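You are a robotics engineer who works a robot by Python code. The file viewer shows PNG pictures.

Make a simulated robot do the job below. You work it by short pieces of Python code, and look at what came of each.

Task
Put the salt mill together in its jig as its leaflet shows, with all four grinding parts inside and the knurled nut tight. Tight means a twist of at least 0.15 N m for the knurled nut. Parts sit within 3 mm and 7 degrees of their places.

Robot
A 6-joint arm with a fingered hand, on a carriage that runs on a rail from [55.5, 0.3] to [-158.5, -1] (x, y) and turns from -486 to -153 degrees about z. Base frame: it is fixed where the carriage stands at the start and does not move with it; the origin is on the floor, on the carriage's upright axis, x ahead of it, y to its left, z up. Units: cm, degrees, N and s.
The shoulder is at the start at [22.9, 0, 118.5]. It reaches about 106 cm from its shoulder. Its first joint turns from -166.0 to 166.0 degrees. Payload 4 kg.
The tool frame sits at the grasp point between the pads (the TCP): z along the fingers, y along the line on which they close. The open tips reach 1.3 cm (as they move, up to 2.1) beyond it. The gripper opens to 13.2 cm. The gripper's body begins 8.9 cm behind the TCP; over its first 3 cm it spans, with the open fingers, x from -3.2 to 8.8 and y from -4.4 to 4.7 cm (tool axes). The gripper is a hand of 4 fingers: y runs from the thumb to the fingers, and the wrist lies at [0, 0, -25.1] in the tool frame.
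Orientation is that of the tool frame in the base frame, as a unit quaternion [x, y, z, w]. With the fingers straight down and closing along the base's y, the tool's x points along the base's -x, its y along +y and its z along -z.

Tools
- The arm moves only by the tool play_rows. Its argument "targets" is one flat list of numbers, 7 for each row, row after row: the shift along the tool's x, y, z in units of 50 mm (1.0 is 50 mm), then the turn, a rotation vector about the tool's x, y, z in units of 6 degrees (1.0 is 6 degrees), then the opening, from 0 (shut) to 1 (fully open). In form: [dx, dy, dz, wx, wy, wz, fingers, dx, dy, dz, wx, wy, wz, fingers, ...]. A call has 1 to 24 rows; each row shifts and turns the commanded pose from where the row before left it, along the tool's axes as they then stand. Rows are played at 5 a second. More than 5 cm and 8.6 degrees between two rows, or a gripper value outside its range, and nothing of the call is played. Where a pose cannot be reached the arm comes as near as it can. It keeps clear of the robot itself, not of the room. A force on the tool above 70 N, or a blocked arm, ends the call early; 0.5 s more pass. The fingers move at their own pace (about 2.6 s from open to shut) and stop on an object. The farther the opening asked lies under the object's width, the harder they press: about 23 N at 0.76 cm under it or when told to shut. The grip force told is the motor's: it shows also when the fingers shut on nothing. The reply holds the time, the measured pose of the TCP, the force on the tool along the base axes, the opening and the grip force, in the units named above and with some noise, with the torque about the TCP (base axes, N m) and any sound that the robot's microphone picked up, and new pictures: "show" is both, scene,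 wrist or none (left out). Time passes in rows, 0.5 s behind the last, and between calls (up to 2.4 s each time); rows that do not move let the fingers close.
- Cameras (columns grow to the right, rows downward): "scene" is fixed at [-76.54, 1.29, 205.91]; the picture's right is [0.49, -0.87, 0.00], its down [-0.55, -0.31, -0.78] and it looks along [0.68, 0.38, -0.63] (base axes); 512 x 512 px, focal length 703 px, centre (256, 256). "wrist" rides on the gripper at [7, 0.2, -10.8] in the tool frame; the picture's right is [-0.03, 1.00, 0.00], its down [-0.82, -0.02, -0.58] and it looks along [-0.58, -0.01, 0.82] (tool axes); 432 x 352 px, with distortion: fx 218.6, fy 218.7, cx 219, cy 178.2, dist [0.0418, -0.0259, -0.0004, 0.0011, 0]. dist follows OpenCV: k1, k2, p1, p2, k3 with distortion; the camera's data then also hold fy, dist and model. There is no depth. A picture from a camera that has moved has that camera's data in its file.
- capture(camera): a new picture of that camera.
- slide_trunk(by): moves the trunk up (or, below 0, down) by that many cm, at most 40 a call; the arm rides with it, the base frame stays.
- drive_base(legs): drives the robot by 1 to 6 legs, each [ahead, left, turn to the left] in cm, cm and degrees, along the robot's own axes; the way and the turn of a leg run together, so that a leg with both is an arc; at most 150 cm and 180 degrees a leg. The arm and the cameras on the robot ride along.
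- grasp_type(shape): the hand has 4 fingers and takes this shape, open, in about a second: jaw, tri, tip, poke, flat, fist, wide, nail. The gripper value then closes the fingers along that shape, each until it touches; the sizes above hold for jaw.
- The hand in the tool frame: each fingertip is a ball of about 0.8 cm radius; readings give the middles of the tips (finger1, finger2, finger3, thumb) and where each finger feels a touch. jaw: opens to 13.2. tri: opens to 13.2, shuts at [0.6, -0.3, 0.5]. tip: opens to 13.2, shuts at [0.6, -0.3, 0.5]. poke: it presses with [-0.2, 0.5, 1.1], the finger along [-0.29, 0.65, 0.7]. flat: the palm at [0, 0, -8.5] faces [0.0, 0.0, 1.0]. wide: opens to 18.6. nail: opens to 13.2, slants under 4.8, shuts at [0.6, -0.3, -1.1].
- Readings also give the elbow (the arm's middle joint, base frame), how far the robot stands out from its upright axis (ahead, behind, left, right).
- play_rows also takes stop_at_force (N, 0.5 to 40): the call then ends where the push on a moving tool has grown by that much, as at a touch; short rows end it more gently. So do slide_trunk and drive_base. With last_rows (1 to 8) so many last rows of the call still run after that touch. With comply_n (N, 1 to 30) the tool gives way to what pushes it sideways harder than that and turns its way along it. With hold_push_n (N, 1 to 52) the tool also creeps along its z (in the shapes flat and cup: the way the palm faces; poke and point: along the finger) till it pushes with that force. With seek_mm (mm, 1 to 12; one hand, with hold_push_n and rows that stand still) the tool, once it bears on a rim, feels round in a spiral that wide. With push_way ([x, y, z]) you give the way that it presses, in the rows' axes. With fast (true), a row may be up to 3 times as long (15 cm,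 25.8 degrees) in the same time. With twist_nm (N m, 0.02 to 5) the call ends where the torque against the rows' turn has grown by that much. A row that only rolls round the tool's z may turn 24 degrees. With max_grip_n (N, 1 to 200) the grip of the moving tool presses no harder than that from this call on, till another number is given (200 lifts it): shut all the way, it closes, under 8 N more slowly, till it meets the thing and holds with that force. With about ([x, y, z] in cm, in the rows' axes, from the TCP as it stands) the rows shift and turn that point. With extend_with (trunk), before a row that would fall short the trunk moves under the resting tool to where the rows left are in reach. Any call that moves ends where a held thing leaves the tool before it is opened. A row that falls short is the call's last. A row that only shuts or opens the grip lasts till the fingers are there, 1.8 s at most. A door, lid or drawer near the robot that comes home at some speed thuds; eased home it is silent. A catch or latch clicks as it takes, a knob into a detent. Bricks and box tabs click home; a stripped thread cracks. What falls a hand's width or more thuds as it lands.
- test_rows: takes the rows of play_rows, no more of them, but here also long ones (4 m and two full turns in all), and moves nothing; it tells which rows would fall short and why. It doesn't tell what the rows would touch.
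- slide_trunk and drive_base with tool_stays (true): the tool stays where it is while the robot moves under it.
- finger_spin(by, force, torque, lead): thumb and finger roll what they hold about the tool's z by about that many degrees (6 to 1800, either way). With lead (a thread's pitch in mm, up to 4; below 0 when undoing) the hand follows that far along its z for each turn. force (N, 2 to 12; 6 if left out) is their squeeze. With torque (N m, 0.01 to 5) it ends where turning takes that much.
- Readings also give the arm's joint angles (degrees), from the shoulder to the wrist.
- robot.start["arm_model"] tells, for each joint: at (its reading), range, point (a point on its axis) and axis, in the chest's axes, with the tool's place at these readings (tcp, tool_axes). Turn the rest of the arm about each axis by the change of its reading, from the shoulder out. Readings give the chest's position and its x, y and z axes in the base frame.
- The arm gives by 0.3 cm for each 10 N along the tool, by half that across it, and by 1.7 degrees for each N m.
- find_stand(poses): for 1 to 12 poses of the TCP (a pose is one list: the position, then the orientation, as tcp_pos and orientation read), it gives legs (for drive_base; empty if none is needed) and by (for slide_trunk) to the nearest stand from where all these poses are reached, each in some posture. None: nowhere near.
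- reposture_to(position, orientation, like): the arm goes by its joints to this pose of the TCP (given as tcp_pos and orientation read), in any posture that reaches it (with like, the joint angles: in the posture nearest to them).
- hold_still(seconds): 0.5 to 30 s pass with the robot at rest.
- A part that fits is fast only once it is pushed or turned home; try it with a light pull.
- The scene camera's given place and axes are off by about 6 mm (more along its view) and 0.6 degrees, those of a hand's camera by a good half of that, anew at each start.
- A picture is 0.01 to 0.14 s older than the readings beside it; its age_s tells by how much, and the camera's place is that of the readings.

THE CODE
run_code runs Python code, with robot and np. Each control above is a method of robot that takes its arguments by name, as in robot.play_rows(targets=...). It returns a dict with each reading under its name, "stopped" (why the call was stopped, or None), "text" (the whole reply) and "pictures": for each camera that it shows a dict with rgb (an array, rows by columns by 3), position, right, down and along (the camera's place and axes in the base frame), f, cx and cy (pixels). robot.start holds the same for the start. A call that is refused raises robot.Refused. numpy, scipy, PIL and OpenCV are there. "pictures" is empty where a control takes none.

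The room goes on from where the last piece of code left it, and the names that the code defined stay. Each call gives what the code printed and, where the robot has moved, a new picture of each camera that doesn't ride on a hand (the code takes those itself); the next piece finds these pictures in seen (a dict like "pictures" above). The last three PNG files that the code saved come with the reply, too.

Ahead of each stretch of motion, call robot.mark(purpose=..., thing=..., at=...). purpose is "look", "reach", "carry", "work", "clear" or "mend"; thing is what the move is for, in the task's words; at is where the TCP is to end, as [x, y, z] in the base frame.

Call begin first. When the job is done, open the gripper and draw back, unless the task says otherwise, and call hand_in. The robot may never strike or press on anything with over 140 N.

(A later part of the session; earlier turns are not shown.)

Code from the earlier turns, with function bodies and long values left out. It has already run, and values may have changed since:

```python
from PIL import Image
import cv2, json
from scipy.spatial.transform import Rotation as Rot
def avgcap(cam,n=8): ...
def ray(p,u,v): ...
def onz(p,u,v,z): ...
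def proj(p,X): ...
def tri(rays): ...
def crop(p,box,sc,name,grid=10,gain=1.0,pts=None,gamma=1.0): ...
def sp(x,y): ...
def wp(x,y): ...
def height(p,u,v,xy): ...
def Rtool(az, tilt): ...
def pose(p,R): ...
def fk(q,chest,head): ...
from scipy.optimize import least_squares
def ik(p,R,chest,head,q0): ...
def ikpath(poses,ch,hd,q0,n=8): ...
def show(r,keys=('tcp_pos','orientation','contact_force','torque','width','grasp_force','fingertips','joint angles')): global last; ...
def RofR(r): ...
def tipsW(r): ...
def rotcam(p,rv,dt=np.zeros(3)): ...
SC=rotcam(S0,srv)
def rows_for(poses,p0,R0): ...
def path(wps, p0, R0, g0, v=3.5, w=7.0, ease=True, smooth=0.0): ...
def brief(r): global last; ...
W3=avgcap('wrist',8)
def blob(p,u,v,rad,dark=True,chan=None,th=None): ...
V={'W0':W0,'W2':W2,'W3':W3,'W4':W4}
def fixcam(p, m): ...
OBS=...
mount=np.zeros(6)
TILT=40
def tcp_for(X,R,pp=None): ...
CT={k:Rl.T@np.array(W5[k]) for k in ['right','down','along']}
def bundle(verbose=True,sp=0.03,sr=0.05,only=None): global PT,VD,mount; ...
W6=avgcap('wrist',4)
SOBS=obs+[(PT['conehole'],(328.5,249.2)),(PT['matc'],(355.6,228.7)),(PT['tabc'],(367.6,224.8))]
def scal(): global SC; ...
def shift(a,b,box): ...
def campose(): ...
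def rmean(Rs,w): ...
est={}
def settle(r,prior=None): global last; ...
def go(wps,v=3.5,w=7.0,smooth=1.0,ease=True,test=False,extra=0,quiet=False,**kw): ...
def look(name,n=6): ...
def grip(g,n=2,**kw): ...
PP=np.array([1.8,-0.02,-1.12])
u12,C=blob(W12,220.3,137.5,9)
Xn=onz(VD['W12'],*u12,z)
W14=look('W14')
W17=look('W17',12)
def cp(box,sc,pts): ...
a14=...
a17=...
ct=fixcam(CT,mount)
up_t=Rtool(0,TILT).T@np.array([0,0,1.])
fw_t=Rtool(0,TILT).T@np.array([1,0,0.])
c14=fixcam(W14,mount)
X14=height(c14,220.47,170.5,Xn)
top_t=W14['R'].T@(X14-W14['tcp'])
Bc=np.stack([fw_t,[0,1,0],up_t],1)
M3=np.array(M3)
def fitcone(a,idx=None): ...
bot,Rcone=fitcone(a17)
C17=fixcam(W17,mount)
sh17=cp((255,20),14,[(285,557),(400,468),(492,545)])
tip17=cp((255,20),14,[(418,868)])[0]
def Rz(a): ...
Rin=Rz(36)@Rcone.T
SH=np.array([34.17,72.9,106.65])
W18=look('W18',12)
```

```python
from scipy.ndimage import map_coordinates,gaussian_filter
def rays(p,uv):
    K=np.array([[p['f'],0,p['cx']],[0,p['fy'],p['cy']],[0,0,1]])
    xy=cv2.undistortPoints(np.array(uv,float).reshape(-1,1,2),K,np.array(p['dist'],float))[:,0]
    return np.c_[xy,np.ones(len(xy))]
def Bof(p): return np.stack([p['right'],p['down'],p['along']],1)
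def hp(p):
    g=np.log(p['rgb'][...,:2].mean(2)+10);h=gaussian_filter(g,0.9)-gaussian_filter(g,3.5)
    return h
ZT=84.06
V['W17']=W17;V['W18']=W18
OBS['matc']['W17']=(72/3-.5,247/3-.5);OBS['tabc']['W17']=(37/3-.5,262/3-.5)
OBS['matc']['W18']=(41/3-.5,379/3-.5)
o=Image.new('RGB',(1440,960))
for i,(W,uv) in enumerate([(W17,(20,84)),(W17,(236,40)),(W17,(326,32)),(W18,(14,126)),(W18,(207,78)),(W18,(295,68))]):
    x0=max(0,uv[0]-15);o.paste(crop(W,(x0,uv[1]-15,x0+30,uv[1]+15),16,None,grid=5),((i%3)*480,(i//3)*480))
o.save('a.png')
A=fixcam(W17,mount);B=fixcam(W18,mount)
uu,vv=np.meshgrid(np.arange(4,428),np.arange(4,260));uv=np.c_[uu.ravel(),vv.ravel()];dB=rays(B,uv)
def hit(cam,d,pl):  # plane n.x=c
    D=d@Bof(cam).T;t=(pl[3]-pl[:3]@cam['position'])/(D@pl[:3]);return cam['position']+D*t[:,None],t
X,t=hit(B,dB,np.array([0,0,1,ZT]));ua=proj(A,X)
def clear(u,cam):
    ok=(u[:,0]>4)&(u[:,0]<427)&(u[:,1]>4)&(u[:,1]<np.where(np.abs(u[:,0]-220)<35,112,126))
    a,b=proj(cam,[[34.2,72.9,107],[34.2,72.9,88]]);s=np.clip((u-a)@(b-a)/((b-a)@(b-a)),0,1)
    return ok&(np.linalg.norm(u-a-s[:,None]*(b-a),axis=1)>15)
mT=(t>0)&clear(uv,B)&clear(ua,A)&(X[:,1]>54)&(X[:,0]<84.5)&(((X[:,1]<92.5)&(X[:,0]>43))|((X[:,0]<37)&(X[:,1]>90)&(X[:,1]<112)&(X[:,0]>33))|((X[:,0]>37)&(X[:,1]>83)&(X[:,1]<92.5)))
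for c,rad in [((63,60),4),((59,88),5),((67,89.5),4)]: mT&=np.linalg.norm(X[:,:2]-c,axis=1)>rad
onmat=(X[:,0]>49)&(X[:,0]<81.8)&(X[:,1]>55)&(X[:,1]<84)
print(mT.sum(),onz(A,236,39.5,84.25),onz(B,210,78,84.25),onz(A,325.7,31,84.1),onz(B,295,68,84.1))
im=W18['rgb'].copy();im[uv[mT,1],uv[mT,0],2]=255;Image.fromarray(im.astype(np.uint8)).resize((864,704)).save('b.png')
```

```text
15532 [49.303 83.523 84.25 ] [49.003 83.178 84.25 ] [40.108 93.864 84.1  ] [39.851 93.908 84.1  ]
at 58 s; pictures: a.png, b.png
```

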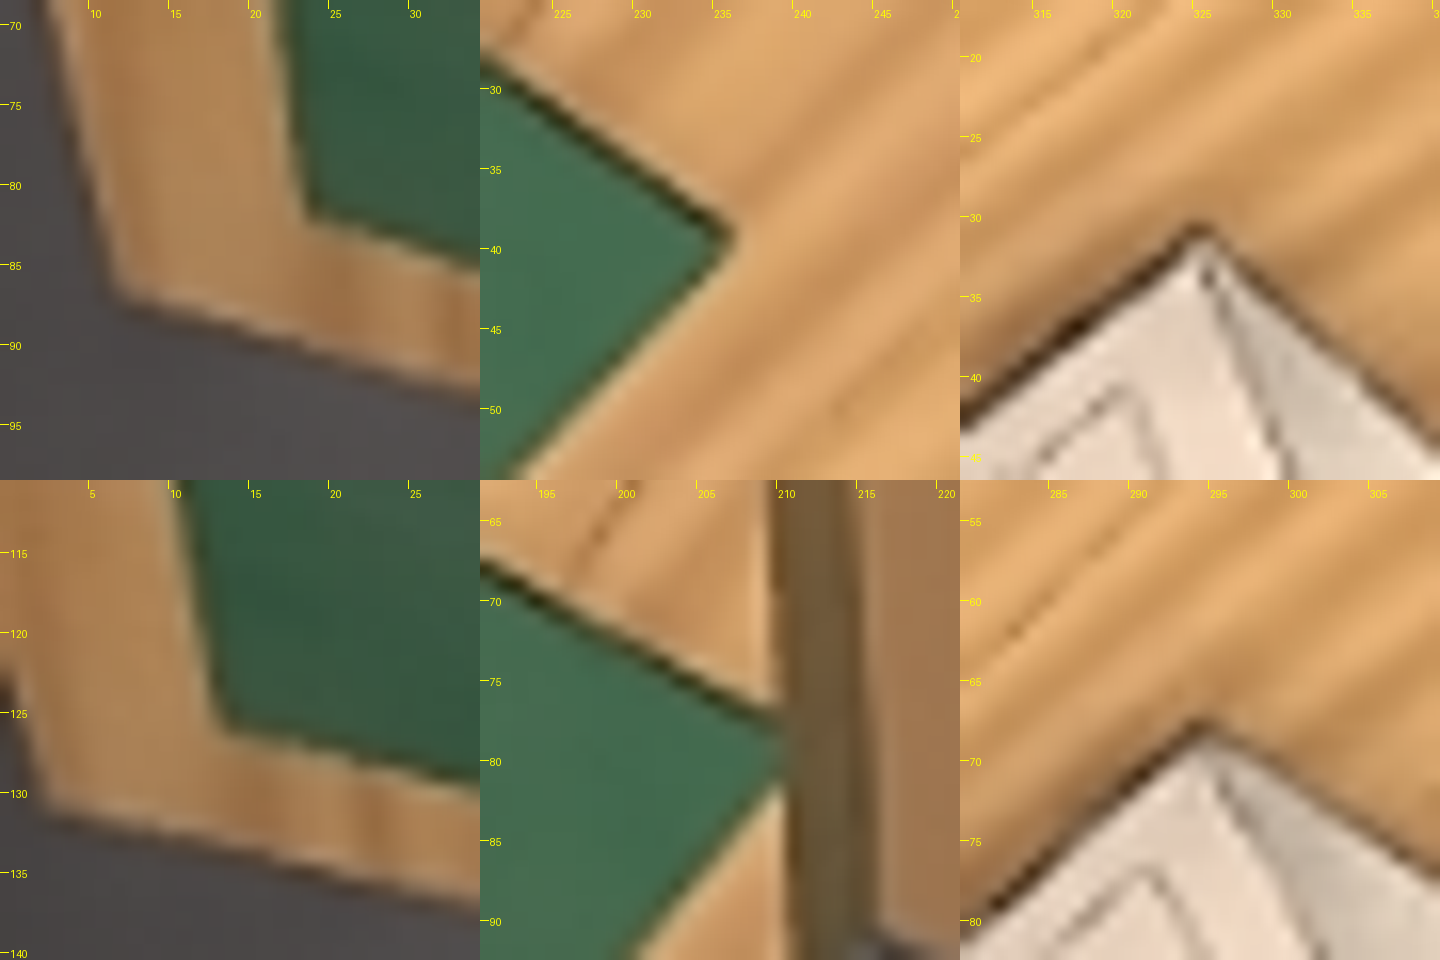

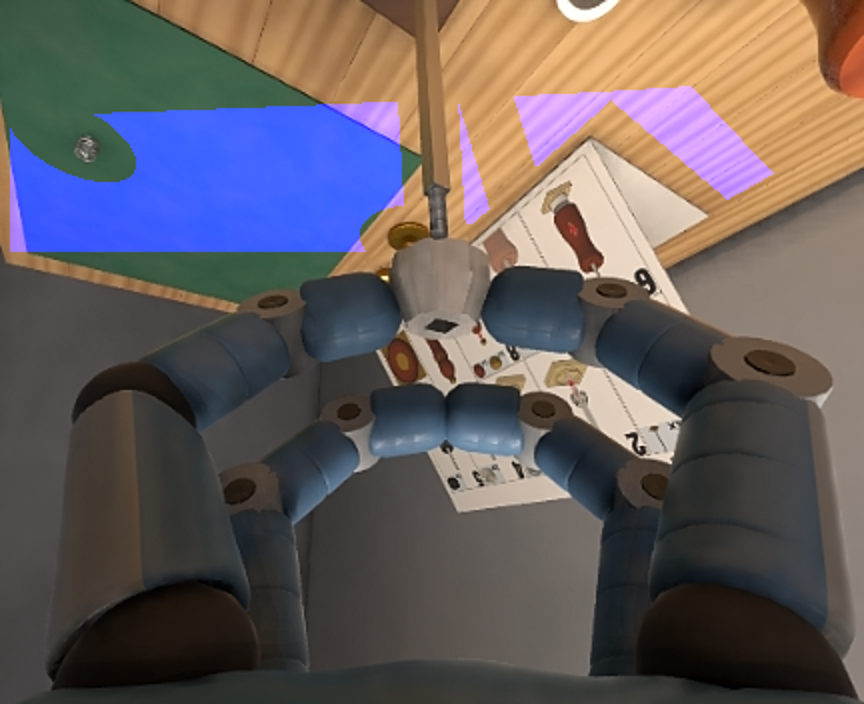

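```python
OBS['matc']['W17']=(23.5,82.2);OBS['tabc']['W17']=(11.6,87.0)
OBS['matc']['W18']=(13.2,126.4);OBS['tabc']['W18']=(2.2,131.0)
OBS['mat4']={'W17':(236.6,39.7),'W18':(212.2,79.3)}
OBS['leafc']={'W17':(325.4,31.2),'W18':(294.8,68.3)}
OBS['leafi']={'W17':(320.8,40.5),'W18':(291.2,76.7)}
crop(W18,(205,84,231,122),26,'a.png',grid=2)
crop(W17,(269,48,295,88),26,'b.png',grid=2)
```

```text
at 58 s; pictures: a.png, b.png
```

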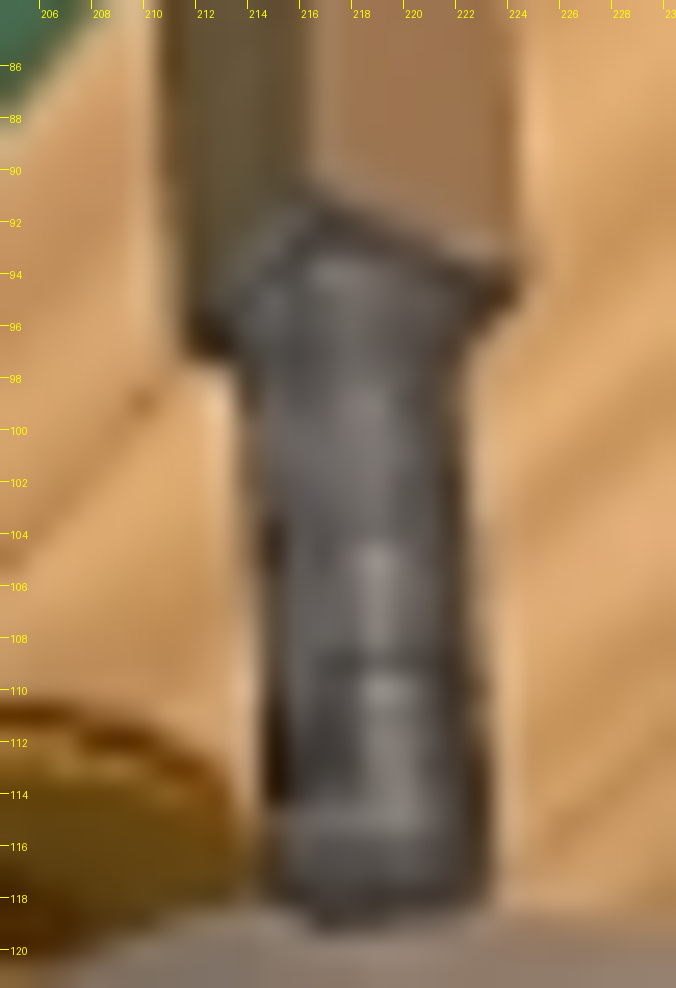

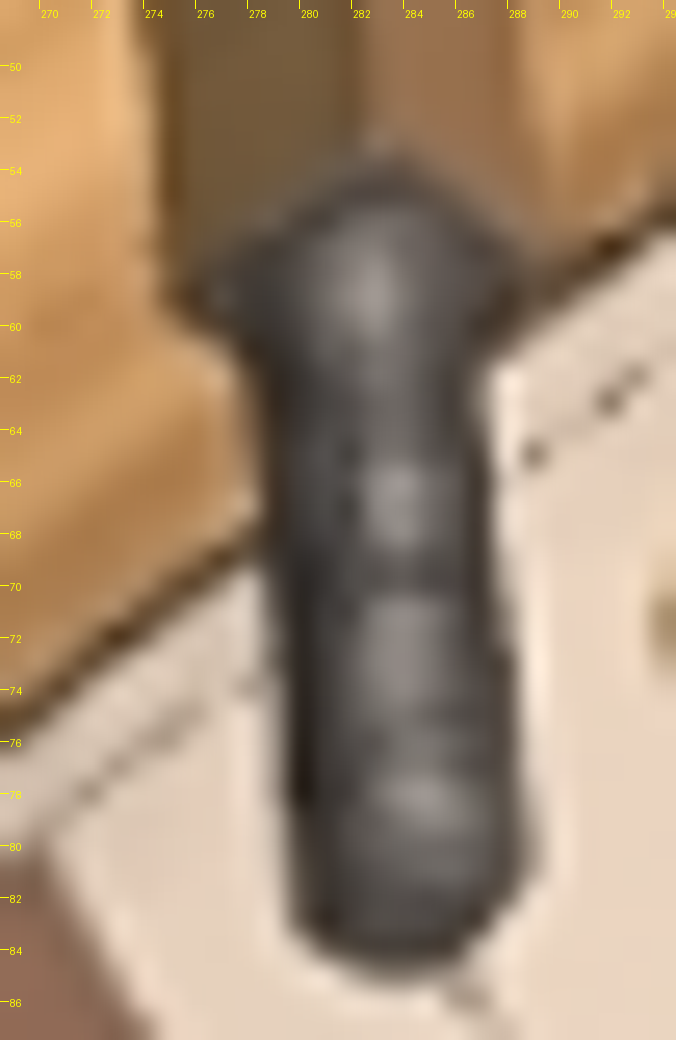

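```python
OBS['shL']={'W17':(274.5,59.3),'W18':(211.2,97.0)}
OBS['shN']={'W17':(282.9,52.8),'W18':(216.5,90.3)}
OBS['shR']={'W17':(289.6,57.8),'W18':(224.8,94.4)}
OBS['tip']={'W17':(284.1,81.6),'W18':(218.9,117.2)}
OBS.pop('cone2',None)
bundle(sp=0.045,sr=0.1,only=['shL','shN','shR','tip','mat4','leafc','matc'])
S=(PT['shL']+PT['shR'])/2;print('shoulder',S,np.linalg.norm(PT['shL']-PT['shR'])/2**.5,np.degrees(np.arctan2(*(PT['shR']-PT['shL'])[1::-1]))-45)
def in_tool(X,n):
    c=VD[n];xc=Bof(c).T@(X-c['position']);ct=fixcam(CT,mount);return ct['position']+Bof(ct)@xc
ct=fixcam(CT,mount)
c14=fixcam(W14,mount);X14=height(c14,220.47,170.5,onz(VD['W12'],*u12,PT['conehole'][2]));top_t=W14['R'].T@(X14-W14['tcp'])
M3=[]
for i,(uu,vv) in enumerate(a14):
    o,d=ray(ct,uu,vv);o=Bc.T@(o-top_t);d=Bc.T@d
    if i<6: t=-o[2]/d[2]
    else:
        A=d[:2]@d[:2];B=o[:2]@d[:2];Cq=o[:2]@o[:2]-1.31**2;t=(-B-np.sqrt(B*B-A*Cq))/A
    M3.append(o+t*d)
M3=np.array(M3)
bot,Rcone=fitcone(a17)
print(shift(W17,W18,(205,125,238,166)))
for k,X in [('tip',PT['tip']),('shoulder',S)]: print(k,'rel. to cone bottom (fwd,left,up)',Rcone.T@(in_tool(X,'W18')-bot))
```

```text
mount deg [ 0.418 -0.134 -0.212] cm [-0.135 -0.202 -0.131] sd [0.222 0.157 0.11 ] [0.043 0.073 0.096] cost 21.9
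matc [81.576 55.325 84.19 ] sd [0.156 0.077 0.074] res {'W0': [0.3, 0.2], 'W2': [0.0, -0.1], 'W3': [0.1, 0.0], 'W4': [-0.0, 0.1], 'W5': [-0.3, -0.1], 'W8': [0.4, 0.3], 'W9': [-0.0, -0.2], 'W12': [-0.1, -0.1], 'W17': [-0.0, -0.0], 'W18': [-0.1, -0.2]}
mat4 [48.963 83.474 84.116] sd [0.532 0.427 0.708] res {'W17': [0.0, -0.1], 'W18': [0.0, 0.1]}
leafc [40.142 94.453 83.318] sd [0.415 0.827 0.882] res {'W17': [0.0, -0.0], 'W18': [0.0, 0.0]}
shL [ 34.289  72.586 105.224] sd [0.154 0.145 0.186] res {'W17': [-0.0, 0.2], 'W18': [-0.0, -0.2]}
shN [ 33.685  72.533 105.285] sd [0.146 0.146 0.187] res {'W17': [0.0, -0.1], 'W18': [0.0, 0.1]}
shR [ 33.667  73.09  105.307] sd [0.149 0.157 0.189] res {'W17': [0.0, -0.2], 'W18': [0.0, 0.2]}
tip [ 33.955  72.793 106.795] sd [0.15  0.149 0.163] res {'W17': [0.0, 0.0], 'W18': [-0.0, -0.0]}
shoulder [ 33.978  72.838 105.266] 0.5686729427707173 95.95947413838323
rot (fwd,left,up) deg [-2.516 -8.203 -0.965] shift [-0.021 -0.024 -0.405] sd [0.506 0.83  0.776] [0.04  0.006 0.018] rms 0.28987324472191706
bottom centre in tool [ 2.574 -0.141  0.091] rel. to PP (fwd,left,up) [ 0.186 -0.121 -1.425]
[-0.359 -0.276]
tip rel. to cone bottom (fwd,left,up) [-0.135  0.094 -0.922]
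shoulder rel. to cone bottom (fwd,left,up) [-0.096  0.12  -2.451]
at 58 s; pictures: none, as the robot has not moved
```

```python
Rin=Rz(38)@Rcone.T
b0=est['p']+est['R']@bot
off=est['R']@Rcone@np.array([-0.12,0.125,0]);b1=b0+off;print(b0,b1)
r=go([(tcp_for(b1+[0,0,-0.55],Rin,bot),Rin,0)],v=0.3,w=1.5,ease=False,quiet=True)
r=go([(tcp_for(b1+[0,0,-2.0],Rin,bot),Rin,0)],v=0.13,ease=False,stop_at_force=2)
W19=look('W19',8)
print('bottom at',est['p']+est['R']@bot)
crop(W19,(180,75,270,185),9,'a.png',grid=5)
```

```text
[ 34.091  72.819 107.704] [ 33.92   72.849 107.703]
rows 3 | stopped None | est-target [ 0.002 -0.022 -0.075] rot [-0.01  -0.055  0.021] | pinch at [ 33.901  72.883 108.518]
time: 61.7
tcp_pos: [35.54, 74.33, 107.12]
orientation: [-0.313, 0.909, 0.111, 0.252]
contact_force: [0.0, 0.0, 0.0]
torque: [-0.01, -0.02, -0.02]
width: 0.87
grasp_force: 12.2
fingertips: [[1.79, 1.76, -1.01], [-1.82, 0.57, -1.14], [-1.82, -0.65, -1.09], [1.77, -1.71, -0.97]]
touch: [[2.01, 1.31, -0.39], -, -, [2.13, -1.39, -0.43]]
joint angles: [-35.2, 7.7, 0.0, 122.9, -43.2, 47.5, 16.1]
joints allow a turn about the tool's z of: [150.0, -180.0]
chest position: [42.93, 28.12, 108.41]
rows 11 | stopped None | est-target [0.003 0.037 0.019] rot [ 0.012 -0.035 -0.025] | pinch at [ 33.901  72.943 107.163]
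bottom at [ 33.923  72.888 105.721]
at 62 s; pictures: scene, a.png
```

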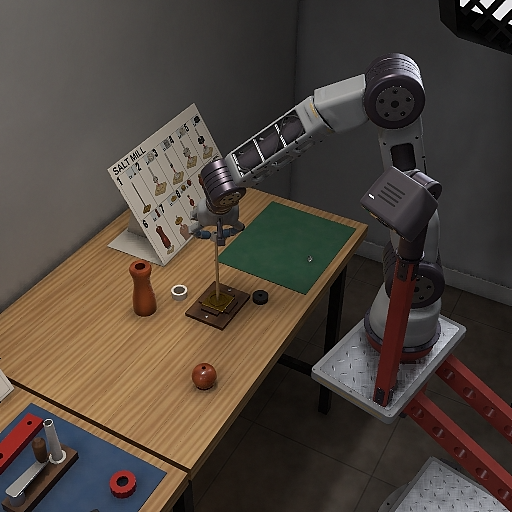

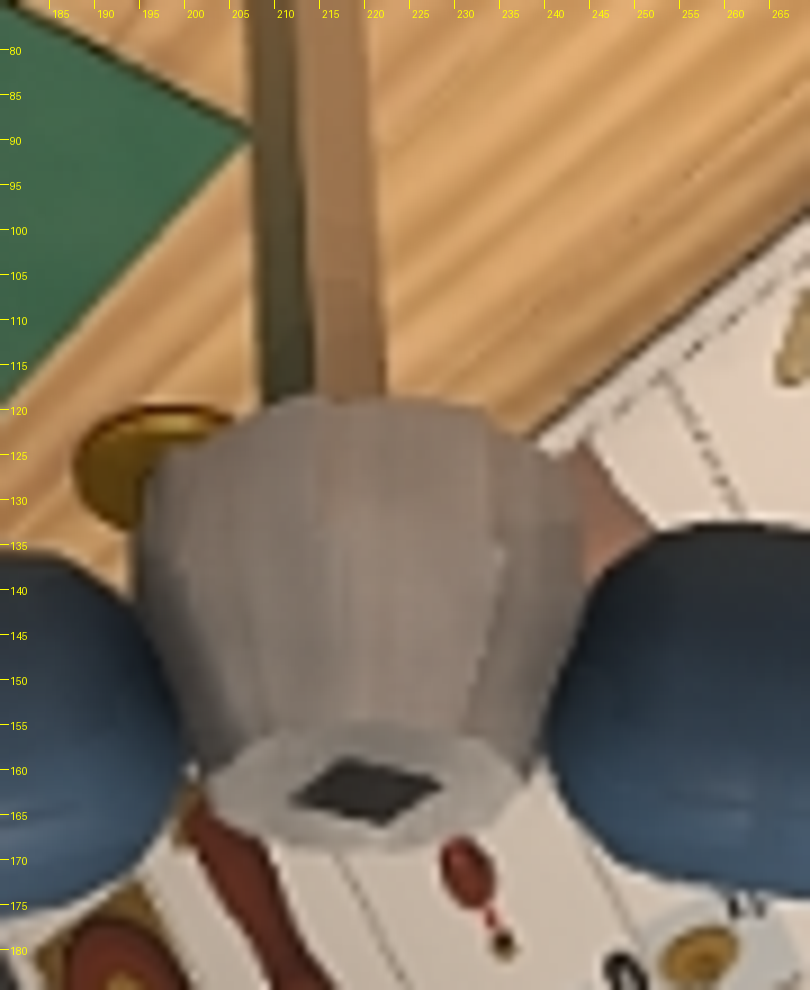

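```python
def edges(W,v,u0,half=12,n=3):
    g=W['rgb'][v-n:v+n+1].mean(0).mean(1);return g[int(u0)-half:int(u0)+half+1]
for v in (30,60,100,112):
    u0=211+ (v-30)*0.048
    print(v,int(u0)-12,edges(W19,v,u0,n=1).round(0))
ct=fixcam(CT,mount)
print(proj(ct,bot),proj(ct,bot+Rcone@[0,0,1.76]),blob(W19,220.2,162.3,11)[0])
```

```text
30 199 [117. 112. 102.  90.  80.  66.  71.  75.  75.  75.  75. 105. 102. 106.
 106. 107. 109. 114. 124. 130. 137. 143. 147. 151. 152.]
60 200 [159. 155. 152. 149. 148. 151. 109.  79.  84.  85.  85.  93. 119. 117.
 117. 116. 117. 116. 114. 141. 148. 153. 158. 160. 161.]
100 202 [144. 141. 139. 139. 144. 141.  83.  65.  69.  69.  65.  56. 117. 117.
 114. 114. 114. 113. 110. 115. 150. 156. 150. 145. 141.]
112 202 [141. 149. 157. 160. 158. 165. 100.  54.  61.  59.  58.  55.  51. 111.
 104. 102. 101.  98.  98.  94. 101. 154. 162. 164. 167.]
[218.065 133.038] [219.881 162.604] [220.011 162.346]
at 62 s; pictures: none, as the robot has not moved
```

```python
b0=est['p']+est['R']@bot
b1=b0+est['R']@Rcone@np.array([0,-0.085,0]);Rin=Rz(-1)@est['R']
r=go([(tcp_for(b1+[0,0,-0.1],Rin,bot),Rin,0),(tcp_for(b1+[0,0,-1.6],Rin,bot),Rin,0)],v=0.14,w=1,smooth=0,ease=False,stop_at_force=2)
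W20=look('W20',8)
print('bottom at',est['p']+est['R']@bot)
crop(W20,(180,75,270,185),9,'a.png',grid=5)
```

```text
time: 64.0
tcp_pos: [35.59, 74.13, 106.19]
orientation: [-0.306, 0.911, 0.109, 0.253]
contact_force: [0.1, -0.6, -0.7]
torque: [0.01, -0.01, 0.0]
width: 0.86
grasp_force: 11.4
fingertips: [[1.79, 1.76, -1.01], [-1.82, 0.57, -1.14], [-1.82, -0.65, -1.09], [1.77, -1.71, -0.97]]
touch: [[2.09, 1.27, -0.39], -, -, [1.91, -1.35, -0.43]]
joint angles: [-35.3, 8.5, 0.0, 123.4, -43.9, 47.1, 18.2]
joints allow a turn about the tool's z of: [150.0, -190.0]
chest position: [42.93, 28.12, 108.41]
stopped in row 9: the force on the tool changed by as much as was asked; the commanded pose now lies on the row's line, as far along as the tool got
rows 12 | stopped stopped in row 9: the force on the tool changed by as much as was asked; the commanded pose now lies on the row's line, as far along as the tool got | est-target [ 0.008 -0.097  0.643] rot [-0.005 -0.081  0.019] | pinch at [ 33.963  72.78  106.203]
bottom at [ 33.986  72.723 104.762]
at 64 s; pictures: scene, a.png
```

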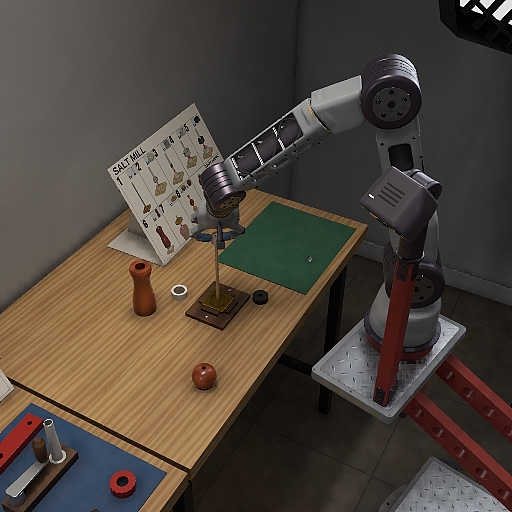

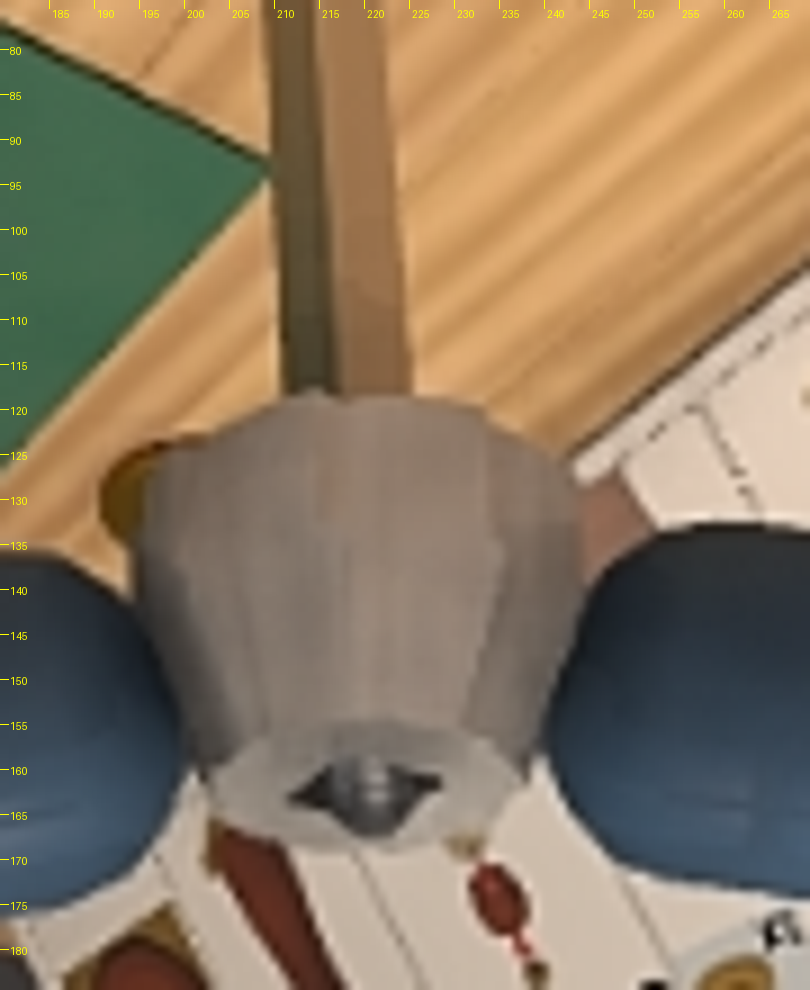

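```python
piv=bot+Rcone@np.array([0,0,0.7])
c0=est['p']+est['R']@piv+est['R']@Rcone@np.array([0,0.04,0]);print(c0)
SOBS=SOBS[:4]+[(PT['conehole'],(328.5,249.2)),(PT['matc'],(355.6,228.7)),(PT['tabc'],(367.6,224.8)),(np.array([33.97,72.8,106.7]),(215.6,234.8))]
scal();print('plate',height(SC,217.5,299.3,c0))
def lean(R,deg): return R@Rot.from_euler('y',-deg,degrees=True).as_matrix()
R1=lean(est['R'],11);print(np.degrees(np.arccos(-R1[2,2])))
R0_=est['R']
wps=[(tcp_for(c0+[0,0,-0.8],R0_,piv),R0_,0)]+[(tcp_for(c0+[0,0,-0.8-4.7*s],lean(R0_,11*s),piv),lean(R0_,11*s),0) for s in (.25,.5,.75,1)]
r=go(wps,v=0.45,w=2,smooth=0,ease=False,stop_at_force=4)
W21=look('W21',4)
print('pivot at',est['p']+est['R']@piv)
crop(W21,(120,60,320,300),4,'a.png',grid=10)
```

```text
[ 33.96   72.755 105.462]
[-0.389 -0.344  0.052] [0.853 0.099 0.33 ] [ 0.76 -0.08 -0.32 -0.16 -0.28 -0.28  0.    0.2  -0.24  0.28  0.16 -0.08
 -0.12  0.08  0.04 -0.  ]
plate [33.897 72.853 86.356]
42.96813290655537
time: 66.9
tcp_pos: [35.47, 74.09, 101.25]
orientation: [-0.296, 0.883, 0.135, 0.337]
contact_force: [0.4, -0.1, 1.2]
torque: [-0.06, 0.03, -0.03]
width: 0.87
grasp_force: 12.0
fingertips: [[1.84, 1.81, -0.95], [-1.82, 0.57, -1.14], [-1.82, -0.65, -1.09], [1.77, -1.71, -0.97]]
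touch: [[2.08, 1.31, -0.35], -, -, [2.05, -1.29, -0.45]]
joint angles: [-40.7, 15.7, 0.0, 129.0, -63.9, 47.9, 43.5]
joints allow a turn about the tool's z of: [120.0, -210.0]
chest position: [42.93, 28.11, 108.41]
rows 12 | stopped None | est-target [0.025 0.048 0.049] rot [-0.153  0.065  0.087] | pinch at [ 33.854  72.77  100.747]
pivot at [ 33.986  72.798 100.016]
at 67 s; pictures: scene, a.png
```

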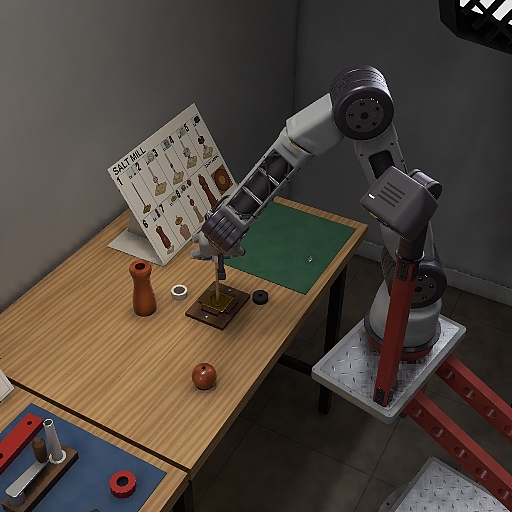

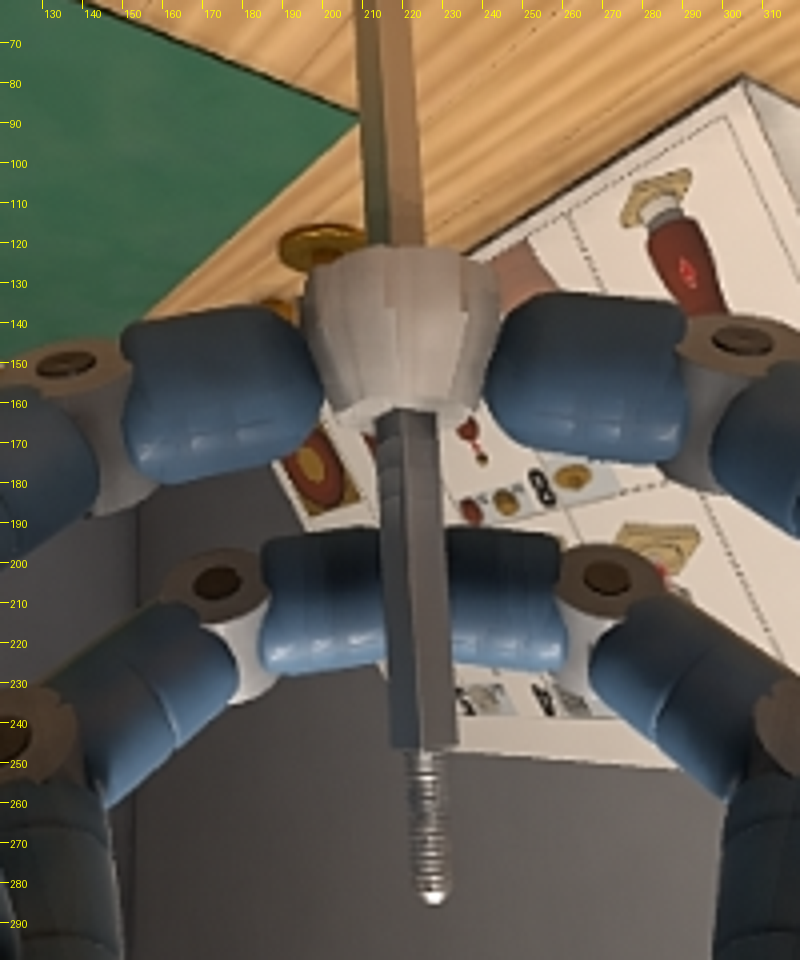

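```python
R1=est['R'];c1=est['p']+R1@piv
r=go([(tcp_for([c1[0],c1[1],88.4],R1,piv),R1,0)],v=1.5,ease=False,stop_at_force=4)
W22=look('W22',6)
print('pivot at',est['p']+est['R']@piv)
crop(W22,(0,0,432,352),3,'a.png',grid=20,gain=1.3)
crop(W21,(208,235,248,295),16,'b.png',grid=5)
```

```text
time: 72.0
tcp_pos: [35.66, 73.98, 89.62]
orientation: [-0.297, 0.883, 0.136, 0.336]
contact_force: [0.8, 0.5, 1.3]
torque: [-0.02, -0.03, -0.01]
width: 0.81
grasp_force: 12.0
fingertips: [[1.84, 1.81, -0.95], [-1.82, 0.57, -1.14], [-1.82, -0.65, -1.09], [1.86, -1.8, -1.02]]
touch: [[2.21, 1.34, -0.41], -, -, [2.15, -1.35, -0.39]]
joint angles: [-40.6, 30.9, 0.0, 131.6, -80.9, 42.4, 67.3]
joints allow a turn about the tool's z of: [100.0, -240.0]
chest position: [42.93, 28.12, 108.41]
rows 8 | stopped None | est-target [ 0.052 -0.012  0.023] rot [-0.1    0.064  0.074] | pinch at [33.907 72.756 89.159]
pivot at [34.038 72.783 88.427]
at 72 s; pictures: scene, a.png, b.png
```

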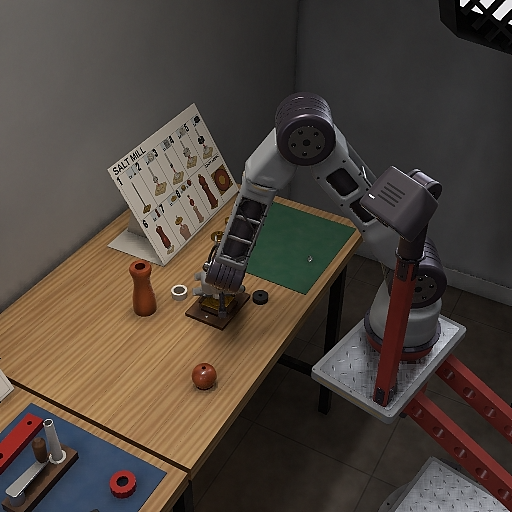

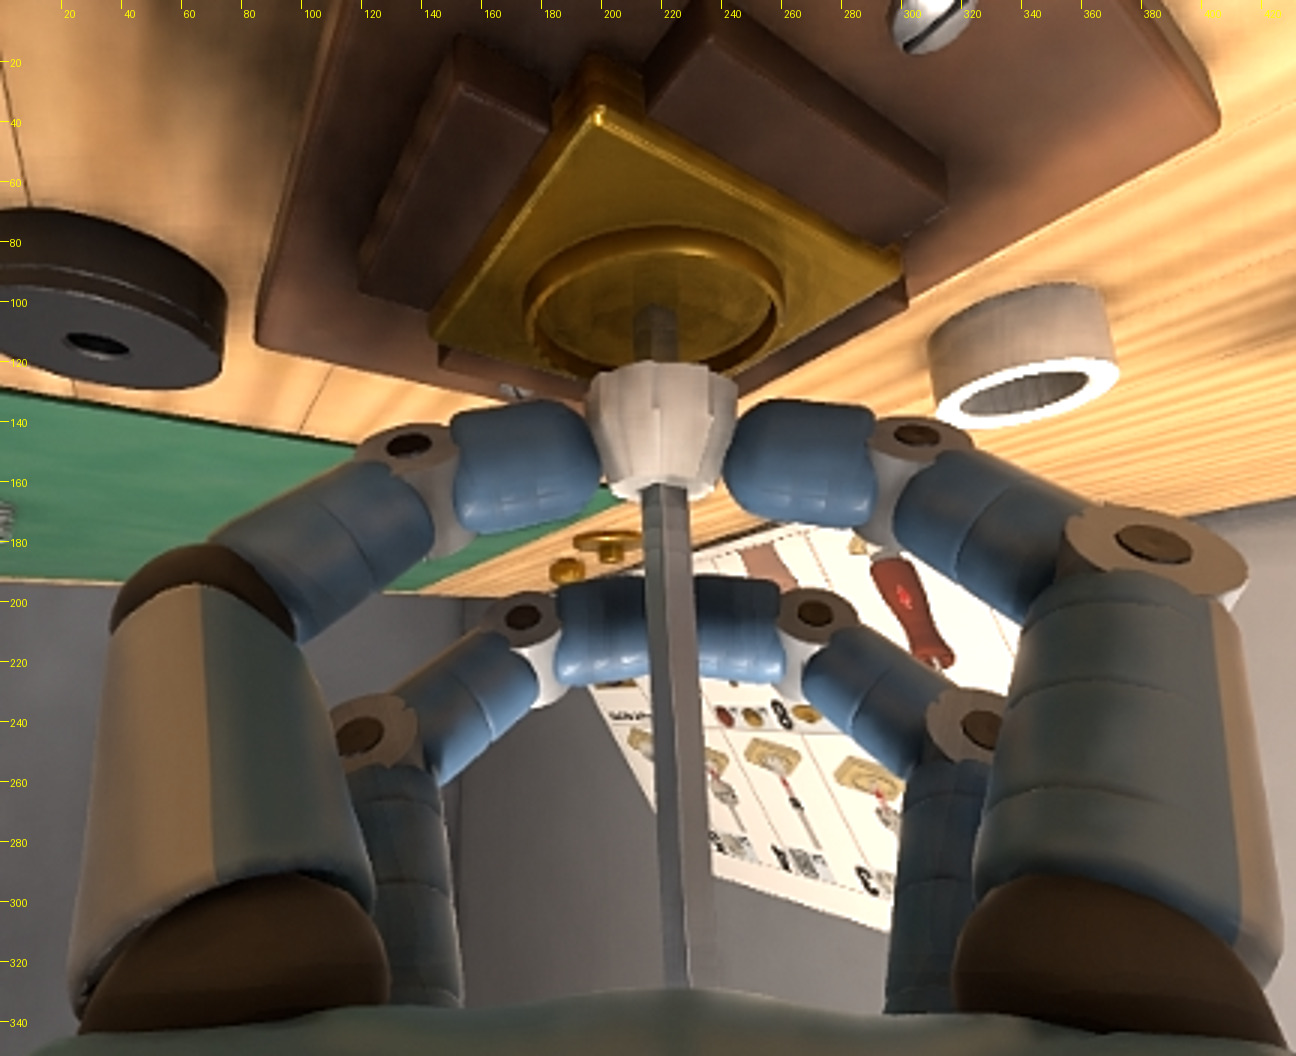

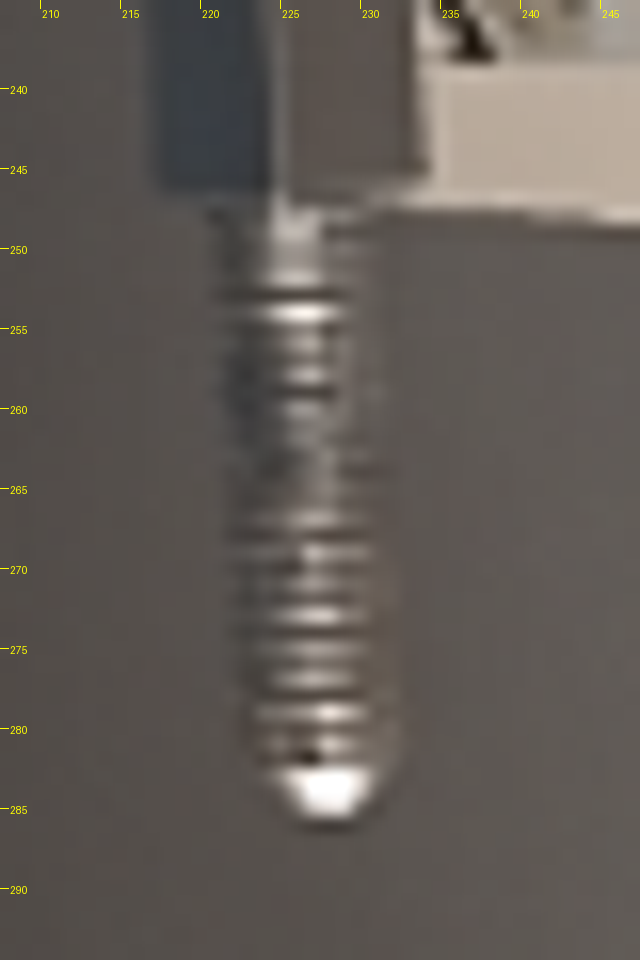

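```python
C22=fixcam(W22,mount)
print('shaft base',height(C22,218.2,105.5,[34.0,72.8]),'tip',height(fixcam(W21,mount),228,285.5,[33.97,72.8]),'shoulder',height(fixcam(W21,mount),225.4,246.2,[33.97,72.8]))
R1=est['R'];c1=est['p']+R1@piv
r=go([(tcp_for([c1[0]-0.02,c1[1],86.6],R1,piv),R1,0)],v=0.18,ease=False,stop_at_force=2.5)
W23=look('W23',6)
print('pivot at',est['p']+est['R']@piv)
crop(W23,(120,50,320,200),6,'a.png',grid=10,gain=1.3)
```

```text
shaft base [33.968 72.84  86.233] tip [ 33.95   72.826 106.74 ] shoulder [ 33.957  72.817 105.064]
time: 74.8
tcp_pos: [35.43, 74.14, 87.97]
orientation: [-0.295, 0.884, 0.135, 0.337]
contact_force: [-0.5, 0.7, 0.6]
torque: [-0.06, 0.0, -0.02]
width: 0.8
grasp_force: 11.7
fingertips: [[1.74, 1.68, -0.98], [-1.82, 0.57, -1.14], [-1.82, -0.65, -1.09], [1.86, -1.8, -1.02]]
touch: [[2.24, 1.26, -0.43], -, -, [2.28, -1.33, -0.39]]
joint angles: [-40.6, 33.1, 0.0, 131.5, -83.2, 42.1, 70.5]
joints allow a turn about the tool's z of: [100.0, -240.0]
chest position: [42.92, 28.12, 108.41]
stopped in row 11: the force on the tool changed by as much as was asked; the commanded pose now lies on the row's line, as far along as the tool got
rows 11 | stopped stopped in row 11: the force on the tool changed by as much as was asked; the commanded pose now lies on the row's line, as far along as the tool got | est-target [-0.053  0.04   0.328] rot [-0.127  0.051 -0.061] | pinch at [33.832 72.796 87.664]
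pivot at [33.963 72.821 86.932]
at 75 s; pictures: scene, a.png
```

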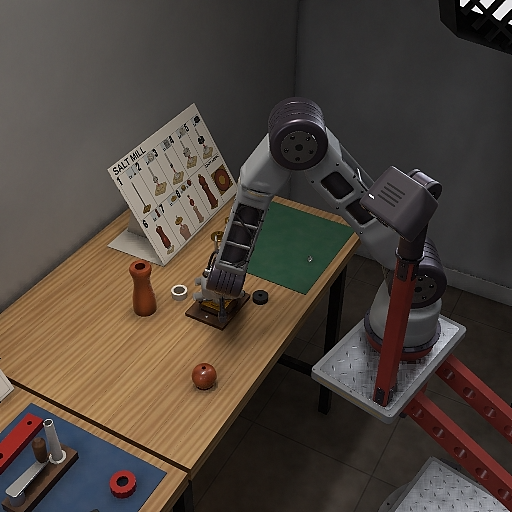

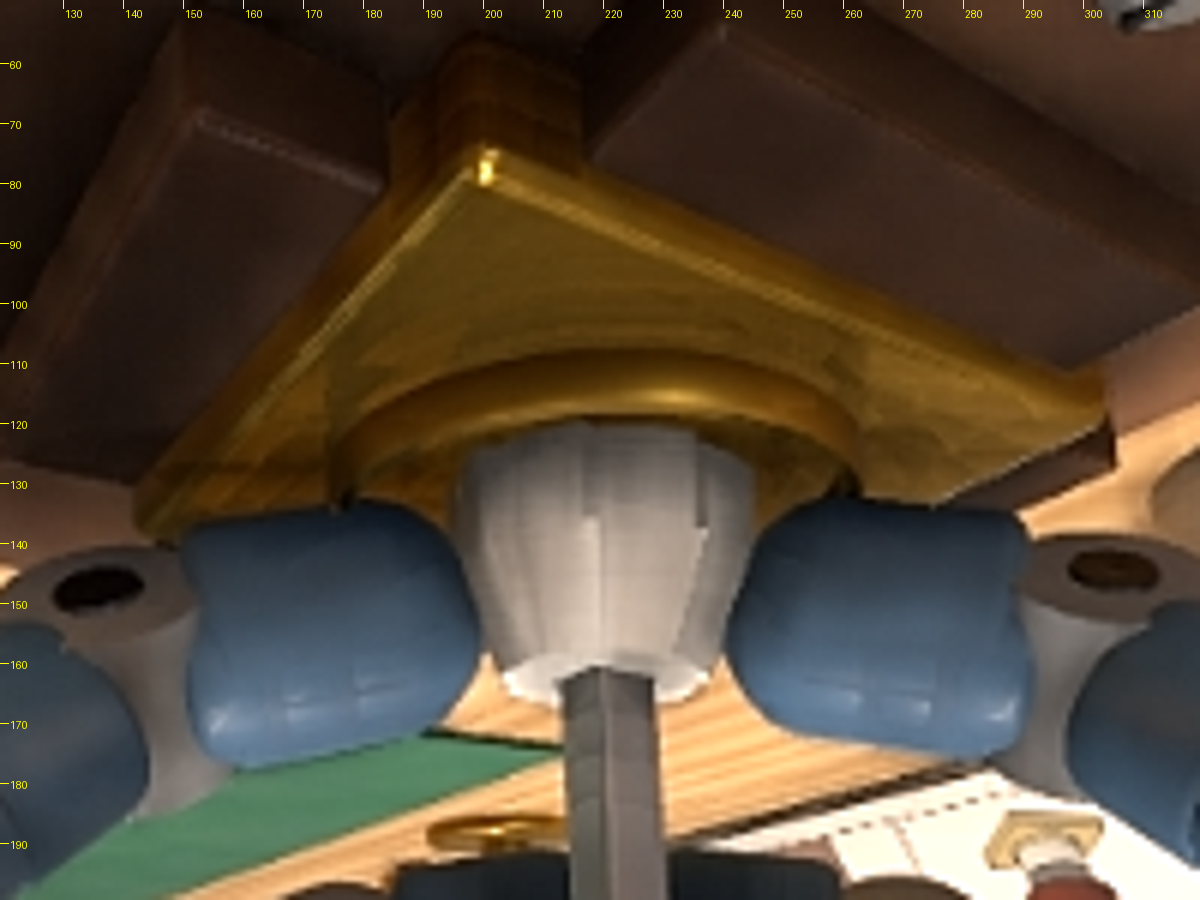

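```python
def cylpts(c,r,z0,z1,n=40):
    a=np.linspace(0,2*np.pi,n,endpoint=False)
    return np.r_[np.c_[c[0]+r*np.cos(a),c[1]+r*np.sin(a),np.full(n,z0)],np.c_[c[0]+r*np.cos(a),c[1]+r*np.sin(a),np.full(n,z1)]]
V['W22']=W22;V['W21']=W21
X,e=tri([ray(VD['W2'],338,110),ray(VD['W4'],263.3,29),ray(VD['W6'],290.5,75)]);print(X,e)
SPR=X[:2]
o=Image.new('RGB',(1400,700))
o.paste(crop(W6,(245,15,335,105),7,None,grid=10,gain=1.6,pts=proj(VD['W6'],cylpts(SPR,0.85,84.2,85.7))),(0,0))
o.paste(crop(W3,(312,72,352,112),16,None,grid=10,gain=1.3,pts=proj(VD['W3'],cylpts(SPR,0.85,84.2,85.7,20))),(700,0))
o.save('a.png')
Xr,e=tri([ray(C22,341.3,131),ray(SC,178.8,289.5)]);print('ring top',Xr,e)
Xb,e=tri([ray(C22,32,114.3),ray(SC,259.7,294.5)]);print('black top',Xb,e)
crop(W22,(295,85,385,155),12,'b.png',grid=10,pts=proj(C22,cylpts(Xr,2.05,84.03,Xr[2])))
crop(W22,(0,60,90,140),12,'c.png',grid=10,gain=2,pts=proj(C22,cylpts(Xb,2.05,84.03,Xb[2])))
```

```text
[61.632 60.583 85.728] [np.float64(0.01823598634420411), np.float64(0.035445821336361025), np.float64(0.028758543642371213)]
ring top [32.547 83.706 85.829] [np.float64(0.034248096557414995), np.float64(0.03424809655742844)]
black top [41.447 64.879 85.588] [np.float64(0.05260214990770826), np.float64(0.05260214990770162)]
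at 75 s; pictures: a.png, b.png, c.png
```

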